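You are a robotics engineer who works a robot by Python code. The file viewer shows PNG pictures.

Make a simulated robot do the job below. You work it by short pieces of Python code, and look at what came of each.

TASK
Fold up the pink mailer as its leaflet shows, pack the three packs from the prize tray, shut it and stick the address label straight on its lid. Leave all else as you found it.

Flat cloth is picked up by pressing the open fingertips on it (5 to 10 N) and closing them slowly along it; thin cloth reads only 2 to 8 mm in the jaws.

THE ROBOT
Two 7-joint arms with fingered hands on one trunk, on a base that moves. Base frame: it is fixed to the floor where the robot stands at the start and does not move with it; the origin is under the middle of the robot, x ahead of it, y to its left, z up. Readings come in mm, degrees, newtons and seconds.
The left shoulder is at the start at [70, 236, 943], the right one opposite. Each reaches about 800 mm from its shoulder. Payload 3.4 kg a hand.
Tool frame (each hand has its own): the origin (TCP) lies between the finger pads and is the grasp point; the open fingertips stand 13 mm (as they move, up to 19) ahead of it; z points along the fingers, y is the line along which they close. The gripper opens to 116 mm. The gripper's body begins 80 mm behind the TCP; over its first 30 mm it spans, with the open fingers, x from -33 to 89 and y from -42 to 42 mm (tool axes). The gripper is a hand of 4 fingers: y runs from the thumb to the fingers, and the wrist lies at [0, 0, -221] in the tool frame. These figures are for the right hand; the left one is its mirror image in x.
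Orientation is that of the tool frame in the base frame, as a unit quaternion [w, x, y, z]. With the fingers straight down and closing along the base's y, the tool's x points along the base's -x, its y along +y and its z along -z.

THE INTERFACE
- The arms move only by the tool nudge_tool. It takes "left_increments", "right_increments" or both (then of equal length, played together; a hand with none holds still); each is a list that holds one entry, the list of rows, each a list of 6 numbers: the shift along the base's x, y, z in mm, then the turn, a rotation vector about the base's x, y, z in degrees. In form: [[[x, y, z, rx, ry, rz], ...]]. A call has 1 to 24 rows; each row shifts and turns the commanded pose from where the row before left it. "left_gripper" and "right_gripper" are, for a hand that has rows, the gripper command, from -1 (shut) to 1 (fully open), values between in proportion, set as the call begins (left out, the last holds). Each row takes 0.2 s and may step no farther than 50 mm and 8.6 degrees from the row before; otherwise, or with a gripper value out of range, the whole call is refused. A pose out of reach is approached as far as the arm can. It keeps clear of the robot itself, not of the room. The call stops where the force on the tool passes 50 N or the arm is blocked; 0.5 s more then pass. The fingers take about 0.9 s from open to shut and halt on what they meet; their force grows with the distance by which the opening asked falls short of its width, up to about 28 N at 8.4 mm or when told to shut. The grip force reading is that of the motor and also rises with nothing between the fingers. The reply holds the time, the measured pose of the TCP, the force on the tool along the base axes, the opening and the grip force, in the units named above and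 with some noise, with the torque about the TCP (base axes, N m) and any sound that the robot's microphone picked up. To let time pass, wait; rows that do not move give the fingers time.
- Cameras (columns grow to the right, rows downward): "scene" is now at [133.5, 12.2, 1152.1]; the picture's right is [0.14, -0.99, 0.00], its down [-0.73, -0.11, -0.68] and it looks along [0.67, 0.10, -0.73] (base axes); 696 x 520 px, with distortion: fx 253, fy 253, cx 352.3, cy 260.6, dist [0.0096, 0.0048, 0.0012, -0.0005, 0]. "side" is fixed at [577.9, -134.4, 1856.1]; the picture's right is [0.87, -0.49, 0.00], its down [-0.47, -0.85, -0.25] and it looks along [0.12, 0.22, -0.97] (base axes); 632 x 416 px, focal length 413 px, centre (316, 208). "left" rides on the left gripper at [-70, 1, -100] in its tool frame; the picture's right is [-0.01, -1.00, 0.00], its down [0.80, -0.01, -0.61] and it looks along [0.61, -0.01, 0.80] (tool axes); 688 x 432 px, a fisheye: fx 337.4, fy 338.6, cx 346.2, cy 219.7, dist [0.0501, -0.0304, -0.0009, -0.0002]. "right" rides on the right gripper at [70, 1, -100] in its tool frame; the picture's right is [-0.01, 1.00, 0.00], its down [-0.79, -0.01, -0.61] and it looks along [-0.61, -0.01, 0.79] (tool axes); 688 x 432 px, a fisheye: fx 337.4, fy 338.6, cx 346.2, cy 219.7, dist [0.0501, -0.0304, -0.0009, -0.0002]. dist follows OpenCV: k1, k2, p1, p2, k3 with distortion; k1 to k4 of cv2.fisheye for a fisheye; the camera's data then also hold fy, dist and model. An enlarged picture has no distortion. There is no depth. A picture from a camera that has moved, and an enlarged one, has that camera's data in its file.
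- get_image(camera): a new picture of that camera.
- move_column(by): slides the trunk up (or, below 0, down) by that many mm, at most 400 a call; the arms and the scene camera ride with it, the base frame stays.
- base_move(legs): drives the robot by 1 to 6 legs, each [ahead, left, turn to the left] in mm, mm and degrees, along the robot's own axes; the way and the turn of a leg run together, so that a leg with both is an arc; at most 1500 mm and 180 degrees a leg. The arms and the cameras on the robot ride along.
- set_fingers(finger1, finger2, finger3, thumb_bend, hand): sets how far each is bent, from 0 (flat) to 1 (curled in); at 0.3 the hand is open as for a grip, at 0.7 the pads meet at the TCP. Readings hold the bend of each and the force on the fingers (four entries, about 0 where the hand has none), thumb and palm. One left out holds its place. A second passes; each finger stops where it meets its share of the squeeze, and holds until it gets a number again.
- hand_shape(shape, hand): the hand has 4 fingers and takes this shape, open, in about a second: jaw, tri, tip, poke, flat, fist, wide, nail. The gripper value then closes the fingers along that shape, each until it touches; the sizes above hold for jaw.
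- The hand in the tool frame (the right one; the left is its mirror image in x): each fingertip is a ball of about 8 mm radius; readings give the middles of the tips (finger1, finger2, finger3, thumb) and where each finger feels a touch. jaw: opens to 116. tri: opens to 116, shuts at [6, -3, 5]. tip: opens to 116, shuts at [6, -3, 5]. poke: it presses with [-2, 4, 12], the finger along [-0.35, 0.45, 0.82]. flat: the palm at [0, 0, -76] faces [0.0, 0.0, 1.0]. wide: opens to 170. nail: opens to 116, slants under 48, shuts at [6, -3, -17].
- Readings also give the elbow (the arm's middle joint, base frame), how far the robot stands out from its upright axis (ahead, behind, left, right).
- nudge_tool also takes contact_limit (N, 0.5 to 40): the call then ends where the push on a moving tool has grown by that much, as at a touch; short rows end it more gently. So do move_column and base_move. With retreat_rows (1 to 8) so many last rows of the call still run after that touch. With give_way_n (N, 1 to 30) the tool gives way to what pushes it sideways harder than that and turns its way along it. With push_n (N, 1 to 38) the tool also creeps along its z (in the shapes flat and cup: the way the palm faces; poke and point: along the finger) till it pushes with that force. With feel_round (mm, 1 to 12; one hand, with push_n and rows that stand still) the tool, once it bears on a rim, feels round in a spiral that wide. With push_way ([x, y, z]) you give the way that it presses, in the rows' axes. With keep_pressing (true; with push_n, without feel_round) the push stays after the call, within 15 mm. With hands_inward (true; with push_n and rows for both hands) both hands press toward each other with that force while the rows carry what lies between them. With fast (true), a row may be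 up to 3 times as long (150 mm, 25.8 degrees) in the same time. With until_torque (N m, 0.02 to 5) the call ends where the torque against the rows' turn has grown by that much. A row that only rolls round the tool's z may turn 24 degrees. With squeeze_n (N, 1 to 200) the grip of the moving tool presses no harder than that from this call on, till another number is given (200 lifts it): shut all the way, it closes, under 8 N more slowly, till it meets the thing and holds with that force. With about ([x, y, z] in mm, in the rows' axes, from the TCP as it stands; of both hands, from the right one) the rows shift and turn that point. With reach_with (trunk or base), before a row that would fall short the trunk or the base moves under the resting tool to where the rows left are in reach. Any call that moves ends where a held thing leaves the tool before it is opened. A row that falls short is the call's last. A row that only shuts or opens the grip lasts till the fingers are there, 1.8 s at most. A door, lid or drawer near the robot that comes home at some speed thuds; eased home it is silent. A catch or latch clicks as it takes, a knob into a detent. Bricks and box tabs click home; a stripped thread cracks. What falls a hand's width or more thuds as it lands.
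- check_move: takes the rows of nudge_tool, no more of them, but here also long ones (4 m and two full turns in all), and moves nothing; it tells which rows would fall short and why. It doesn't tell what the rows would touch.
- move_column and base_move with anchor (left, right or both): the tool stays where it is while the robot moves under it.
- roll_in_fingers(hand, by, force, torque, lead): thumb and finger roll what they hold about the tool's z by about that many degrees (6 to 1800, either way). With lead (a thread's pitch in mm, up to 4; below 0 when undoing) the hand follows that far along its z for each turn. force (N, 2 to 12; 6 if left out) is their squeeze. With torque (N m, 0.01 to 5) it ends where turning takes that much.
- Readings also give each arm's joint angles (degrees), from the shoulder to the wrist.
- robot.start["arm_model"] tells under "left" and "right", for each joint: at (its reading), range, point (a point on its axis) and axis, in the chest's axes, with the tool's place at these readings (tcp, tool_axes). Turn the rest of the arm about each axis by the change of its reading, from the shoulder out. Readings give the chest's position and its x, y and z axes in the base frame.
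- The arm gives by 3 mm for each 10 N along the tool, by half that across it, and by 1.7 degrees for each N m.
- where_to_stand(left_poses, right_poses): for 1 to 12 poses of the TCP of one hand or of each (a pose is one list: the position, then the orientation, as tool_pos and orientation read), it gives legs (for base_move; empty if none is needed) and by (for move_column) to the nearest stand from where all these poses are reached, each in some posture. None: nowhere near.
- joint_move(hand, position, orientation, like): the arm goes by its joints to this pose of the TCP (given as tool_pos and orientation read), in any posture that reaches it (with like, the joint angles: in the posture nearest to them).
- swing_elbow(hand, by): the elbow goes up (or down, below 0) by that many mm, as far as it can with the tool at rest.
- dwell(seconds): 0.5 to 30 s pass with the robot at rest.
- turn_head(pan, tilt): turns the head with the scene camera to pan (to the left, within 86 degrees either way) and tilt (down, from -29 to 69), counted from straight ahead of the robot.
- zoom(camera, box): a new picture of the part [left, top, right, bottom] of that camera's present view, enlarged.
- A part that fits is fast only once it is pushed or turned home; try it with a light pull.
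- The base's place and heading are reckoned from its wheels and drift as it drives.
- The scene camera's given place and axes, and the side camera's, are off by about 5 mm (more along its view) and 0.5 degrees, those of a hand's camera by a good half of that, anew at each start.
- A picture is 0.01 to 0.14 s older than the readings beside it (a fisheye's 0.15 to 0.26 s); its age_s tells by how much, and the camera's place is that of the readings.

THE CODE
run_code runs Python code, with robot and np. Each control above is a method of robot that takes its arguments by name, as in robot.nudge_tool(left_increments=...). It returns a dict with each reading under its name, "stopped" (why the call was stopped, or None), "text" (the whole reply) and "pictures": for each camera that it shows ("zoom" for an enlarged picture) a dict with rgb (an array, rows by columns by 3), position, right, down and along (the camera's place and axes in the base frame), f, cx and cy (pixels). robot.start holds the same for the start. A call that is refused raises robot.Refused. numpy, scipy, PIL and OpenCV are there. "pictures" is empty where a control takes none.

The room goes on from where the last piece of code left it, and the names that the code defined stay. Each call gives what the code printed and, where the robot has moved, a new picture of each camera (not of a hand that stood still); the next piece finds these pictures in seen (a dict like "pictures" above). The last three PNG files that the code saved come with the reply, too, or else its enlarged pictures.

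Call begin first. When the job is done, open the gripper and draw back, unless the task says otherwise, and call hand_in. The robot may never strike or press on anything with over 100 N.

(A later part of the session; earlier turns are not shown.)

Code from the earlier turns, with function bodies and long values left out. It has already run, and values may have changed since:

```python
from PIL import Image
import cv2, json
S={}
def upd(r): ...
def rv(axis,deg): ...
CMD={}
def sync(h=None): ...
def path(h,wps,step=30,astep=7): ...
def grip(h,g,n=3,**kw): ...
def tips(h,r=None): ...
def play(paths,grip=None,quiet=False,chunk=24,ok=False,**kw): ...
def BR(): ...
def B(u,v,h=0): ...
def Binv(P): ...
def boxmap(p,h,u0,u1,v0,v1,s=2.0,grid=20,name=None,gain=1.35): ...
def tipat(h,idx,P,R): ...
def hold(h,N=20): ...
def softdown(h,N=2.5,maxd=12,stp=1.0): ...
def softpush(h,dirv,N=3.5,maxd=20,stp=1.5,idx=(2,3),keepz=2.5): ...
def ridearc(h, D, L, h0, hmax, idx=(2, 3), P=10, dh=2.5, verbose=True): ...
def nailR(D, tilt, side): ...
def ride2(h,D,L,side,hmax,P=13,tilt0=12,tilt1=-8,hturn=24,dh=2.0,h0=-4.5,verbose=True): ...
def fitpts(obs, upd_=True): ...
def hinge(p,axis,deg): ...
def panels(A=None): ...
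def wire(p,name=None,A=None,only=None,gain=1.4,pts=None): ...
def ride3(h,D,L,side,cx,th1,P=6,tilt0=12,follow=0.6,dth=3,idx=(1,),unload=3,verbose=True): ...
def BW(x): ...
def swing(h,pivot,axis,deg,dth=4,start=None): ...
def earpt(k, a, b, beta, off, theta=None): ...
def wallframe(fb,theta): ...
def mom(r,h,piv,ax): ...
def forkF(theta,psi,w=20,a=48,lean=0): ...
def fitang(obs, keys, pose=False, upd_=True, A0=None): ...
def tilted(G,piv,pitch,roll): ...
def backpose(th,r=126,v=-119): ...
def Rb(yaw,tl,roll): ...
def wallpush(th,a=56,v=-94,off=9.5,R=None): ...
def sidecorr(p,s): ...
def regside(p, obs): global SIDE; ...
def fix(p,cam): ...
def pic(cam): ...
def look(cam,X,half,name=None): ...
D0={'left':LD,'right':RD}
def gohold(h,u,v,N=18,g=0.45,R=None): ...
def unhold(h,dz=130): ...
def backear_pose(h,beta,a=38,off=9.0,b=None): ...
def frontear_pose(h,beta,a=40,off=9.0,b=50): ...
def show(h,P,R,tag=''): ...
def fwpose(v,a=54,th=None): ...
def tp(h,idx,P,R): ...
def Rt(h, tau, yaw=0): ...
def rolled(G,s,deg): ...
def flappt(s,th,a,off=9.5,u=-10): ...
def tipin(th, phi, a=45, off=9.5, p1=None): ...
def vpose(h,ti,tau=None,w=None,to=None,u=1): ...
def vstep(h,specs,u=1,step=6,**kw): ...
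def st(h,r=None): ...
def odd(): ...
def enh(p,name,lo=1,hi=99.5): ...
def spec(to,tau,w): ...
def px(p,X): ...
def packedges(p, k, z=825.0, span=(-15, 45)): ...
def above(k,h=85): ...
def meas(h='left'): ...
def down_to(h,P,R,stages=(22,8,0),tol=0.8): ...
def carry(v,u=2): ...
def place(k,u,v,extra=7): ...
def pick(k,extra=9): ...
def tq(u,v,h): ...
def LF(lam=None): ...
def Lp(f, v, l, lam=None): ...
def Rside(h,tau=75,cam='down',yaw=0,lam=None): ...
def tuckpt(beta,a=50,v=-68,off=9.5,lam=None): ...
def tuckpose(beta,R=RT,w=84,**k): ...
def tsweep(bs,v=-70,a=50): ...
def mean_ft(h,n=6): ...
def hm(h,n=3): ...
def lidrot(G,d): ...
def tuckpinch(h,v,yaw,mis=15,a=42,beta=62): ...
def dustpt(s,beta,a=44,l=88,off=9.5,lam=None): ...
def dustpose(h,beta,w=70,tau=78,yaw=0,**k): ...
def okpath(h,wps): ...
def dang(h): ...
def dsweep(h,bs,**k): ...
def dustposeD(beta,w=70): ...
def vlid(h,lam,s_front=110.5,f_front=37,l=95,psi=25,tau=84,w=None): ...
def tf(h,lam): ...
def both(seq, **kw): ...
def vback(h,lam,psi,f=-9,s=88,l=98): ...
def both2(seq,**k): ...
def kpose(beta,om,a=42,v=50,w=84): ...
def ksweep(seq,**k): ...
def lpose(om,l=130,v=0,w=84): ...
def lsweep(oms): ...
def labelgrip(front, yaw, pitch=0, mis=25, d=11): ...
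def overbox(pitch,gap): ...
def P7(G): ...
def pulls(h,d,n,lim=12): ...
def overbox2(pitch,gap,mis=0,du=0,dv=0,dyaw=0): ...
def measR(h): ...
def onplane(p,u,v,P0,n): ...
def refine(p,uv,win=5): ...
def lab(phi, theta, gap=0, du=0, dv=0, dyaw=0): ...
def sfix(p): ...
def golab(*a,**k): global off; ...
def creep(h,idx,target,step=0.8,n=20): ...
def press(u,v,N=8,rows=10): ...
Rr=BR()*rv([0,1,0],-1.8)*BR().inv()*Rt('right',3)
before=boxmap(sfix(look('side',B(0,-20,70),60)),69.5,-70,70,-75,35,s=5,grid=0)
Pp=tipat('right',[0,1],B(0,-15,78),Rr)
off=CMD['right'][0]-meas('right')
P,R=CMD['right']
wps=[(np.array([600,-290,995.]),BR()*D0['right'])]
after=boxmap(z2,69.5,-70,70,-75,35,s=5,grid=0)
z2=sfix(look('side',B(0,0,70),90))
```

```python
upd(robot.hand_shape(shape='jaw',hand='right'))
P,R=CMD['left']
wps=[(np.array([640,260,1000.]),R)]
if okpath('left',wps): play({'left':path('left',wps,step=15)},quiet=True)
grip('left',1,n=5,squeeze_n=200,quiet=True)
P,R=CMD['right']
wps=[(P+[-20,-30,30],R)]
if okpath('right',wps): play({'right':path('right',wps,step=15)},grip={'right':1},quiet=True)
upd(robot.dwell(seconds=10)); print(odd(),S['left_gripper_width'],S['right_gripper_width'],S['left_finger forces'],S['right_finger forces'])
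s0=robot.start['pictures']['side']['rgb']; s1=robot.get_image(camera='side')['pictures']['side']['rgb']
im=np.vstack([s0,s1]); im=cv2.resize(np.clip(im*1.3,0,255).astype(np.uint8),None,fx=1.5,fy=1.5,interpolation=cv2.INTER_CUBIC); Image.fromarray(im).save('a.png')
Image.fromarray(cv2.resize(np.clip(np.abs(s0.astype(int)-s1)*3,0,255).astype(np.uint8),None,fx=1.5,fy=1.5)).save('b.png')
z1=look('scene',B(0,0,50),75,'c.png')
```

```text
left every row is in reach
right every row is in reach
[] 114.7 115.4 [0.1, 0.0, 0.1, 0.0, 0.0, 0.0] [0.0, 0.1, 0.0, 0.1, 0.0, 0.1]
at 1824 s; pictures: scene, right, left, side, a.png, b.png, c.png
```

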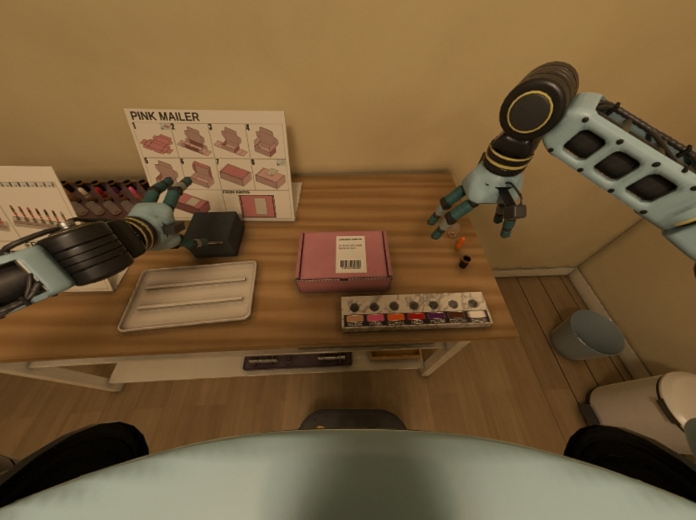

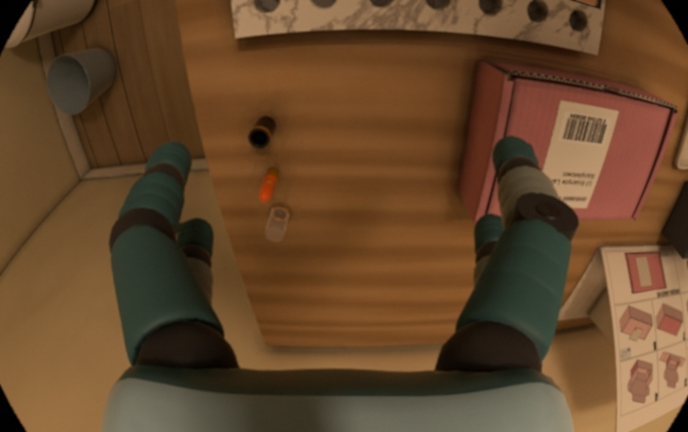

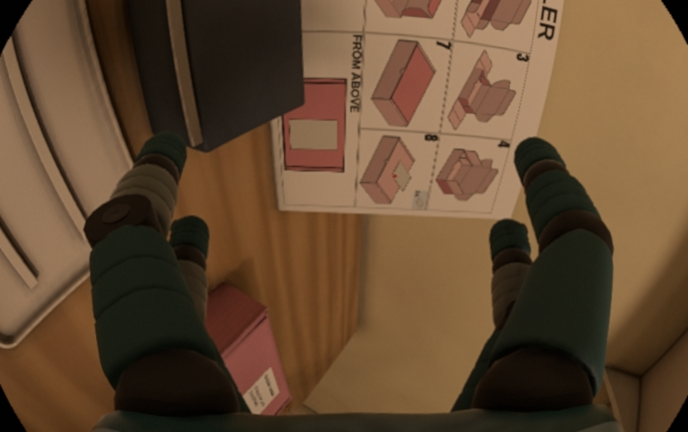

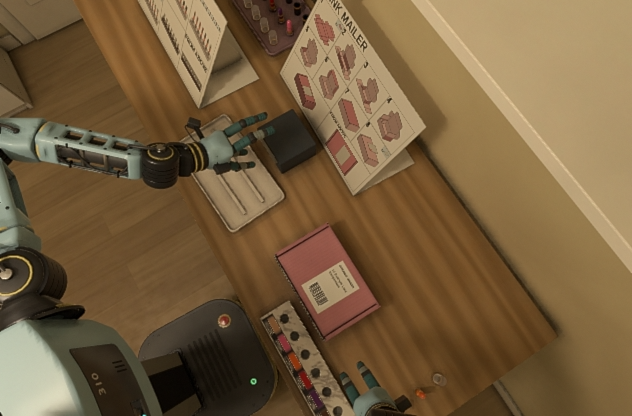

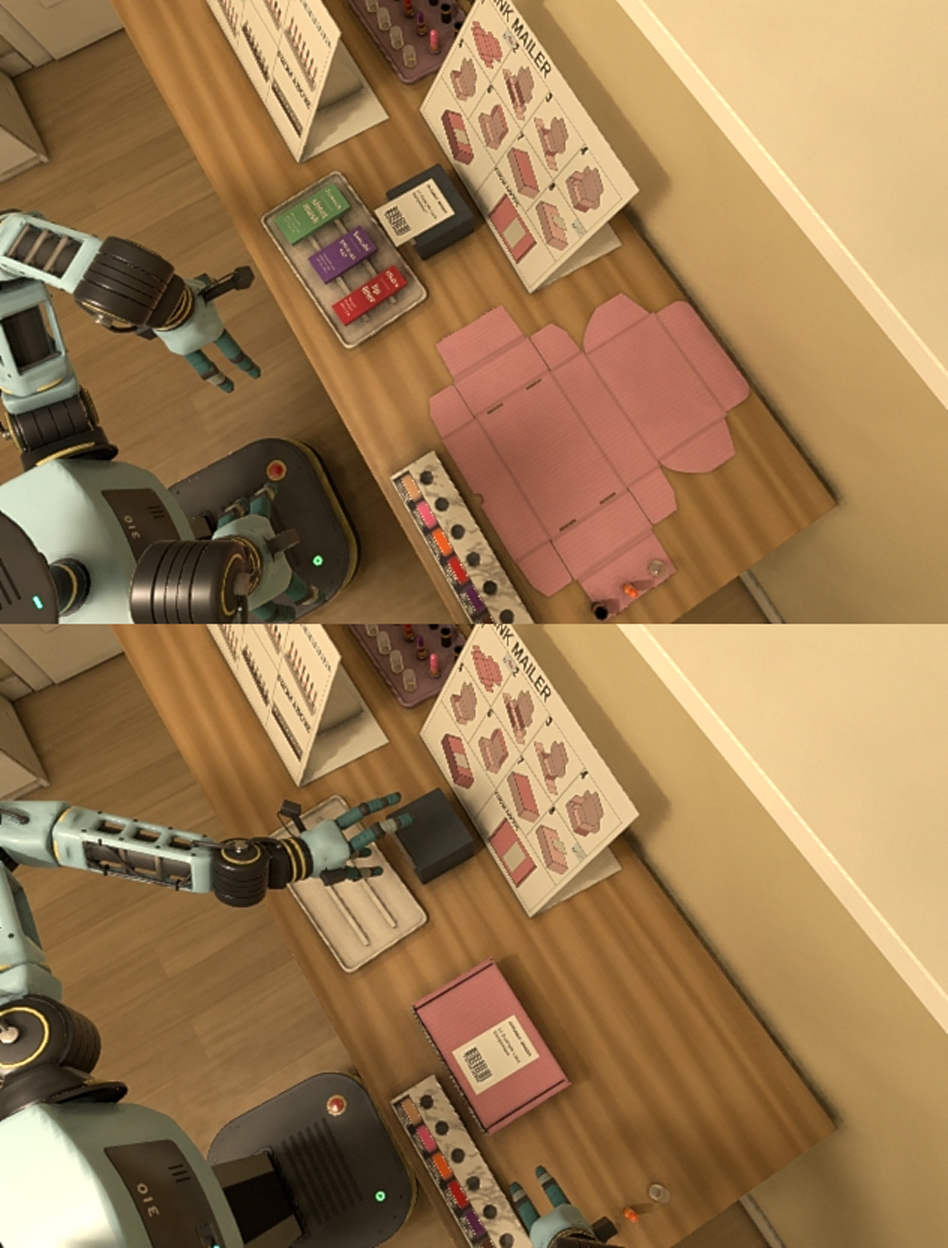

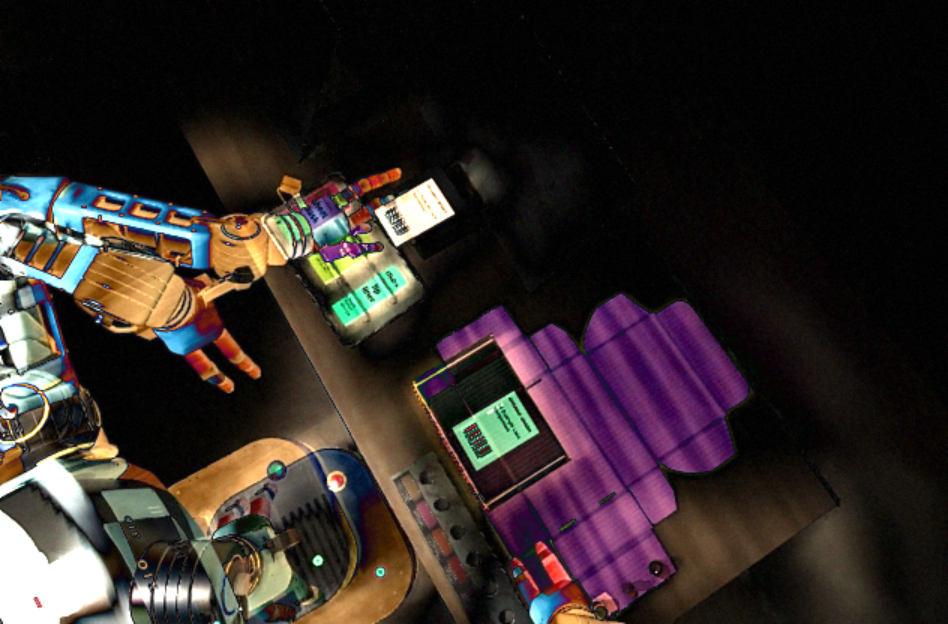

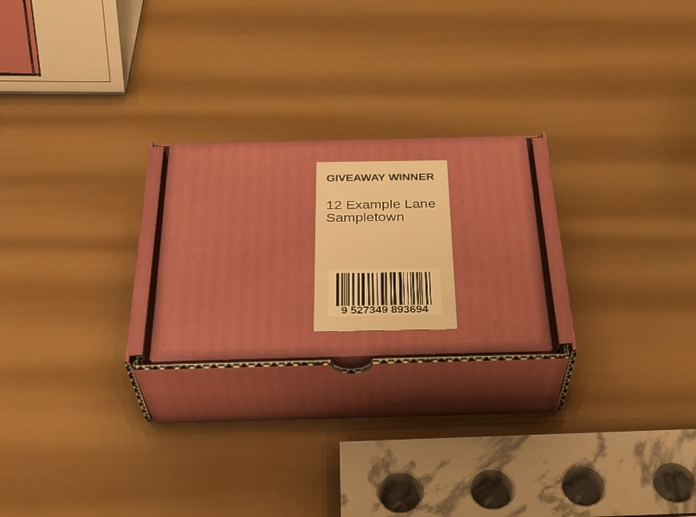

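Request:
hand_in()

```text
Handed in.
```

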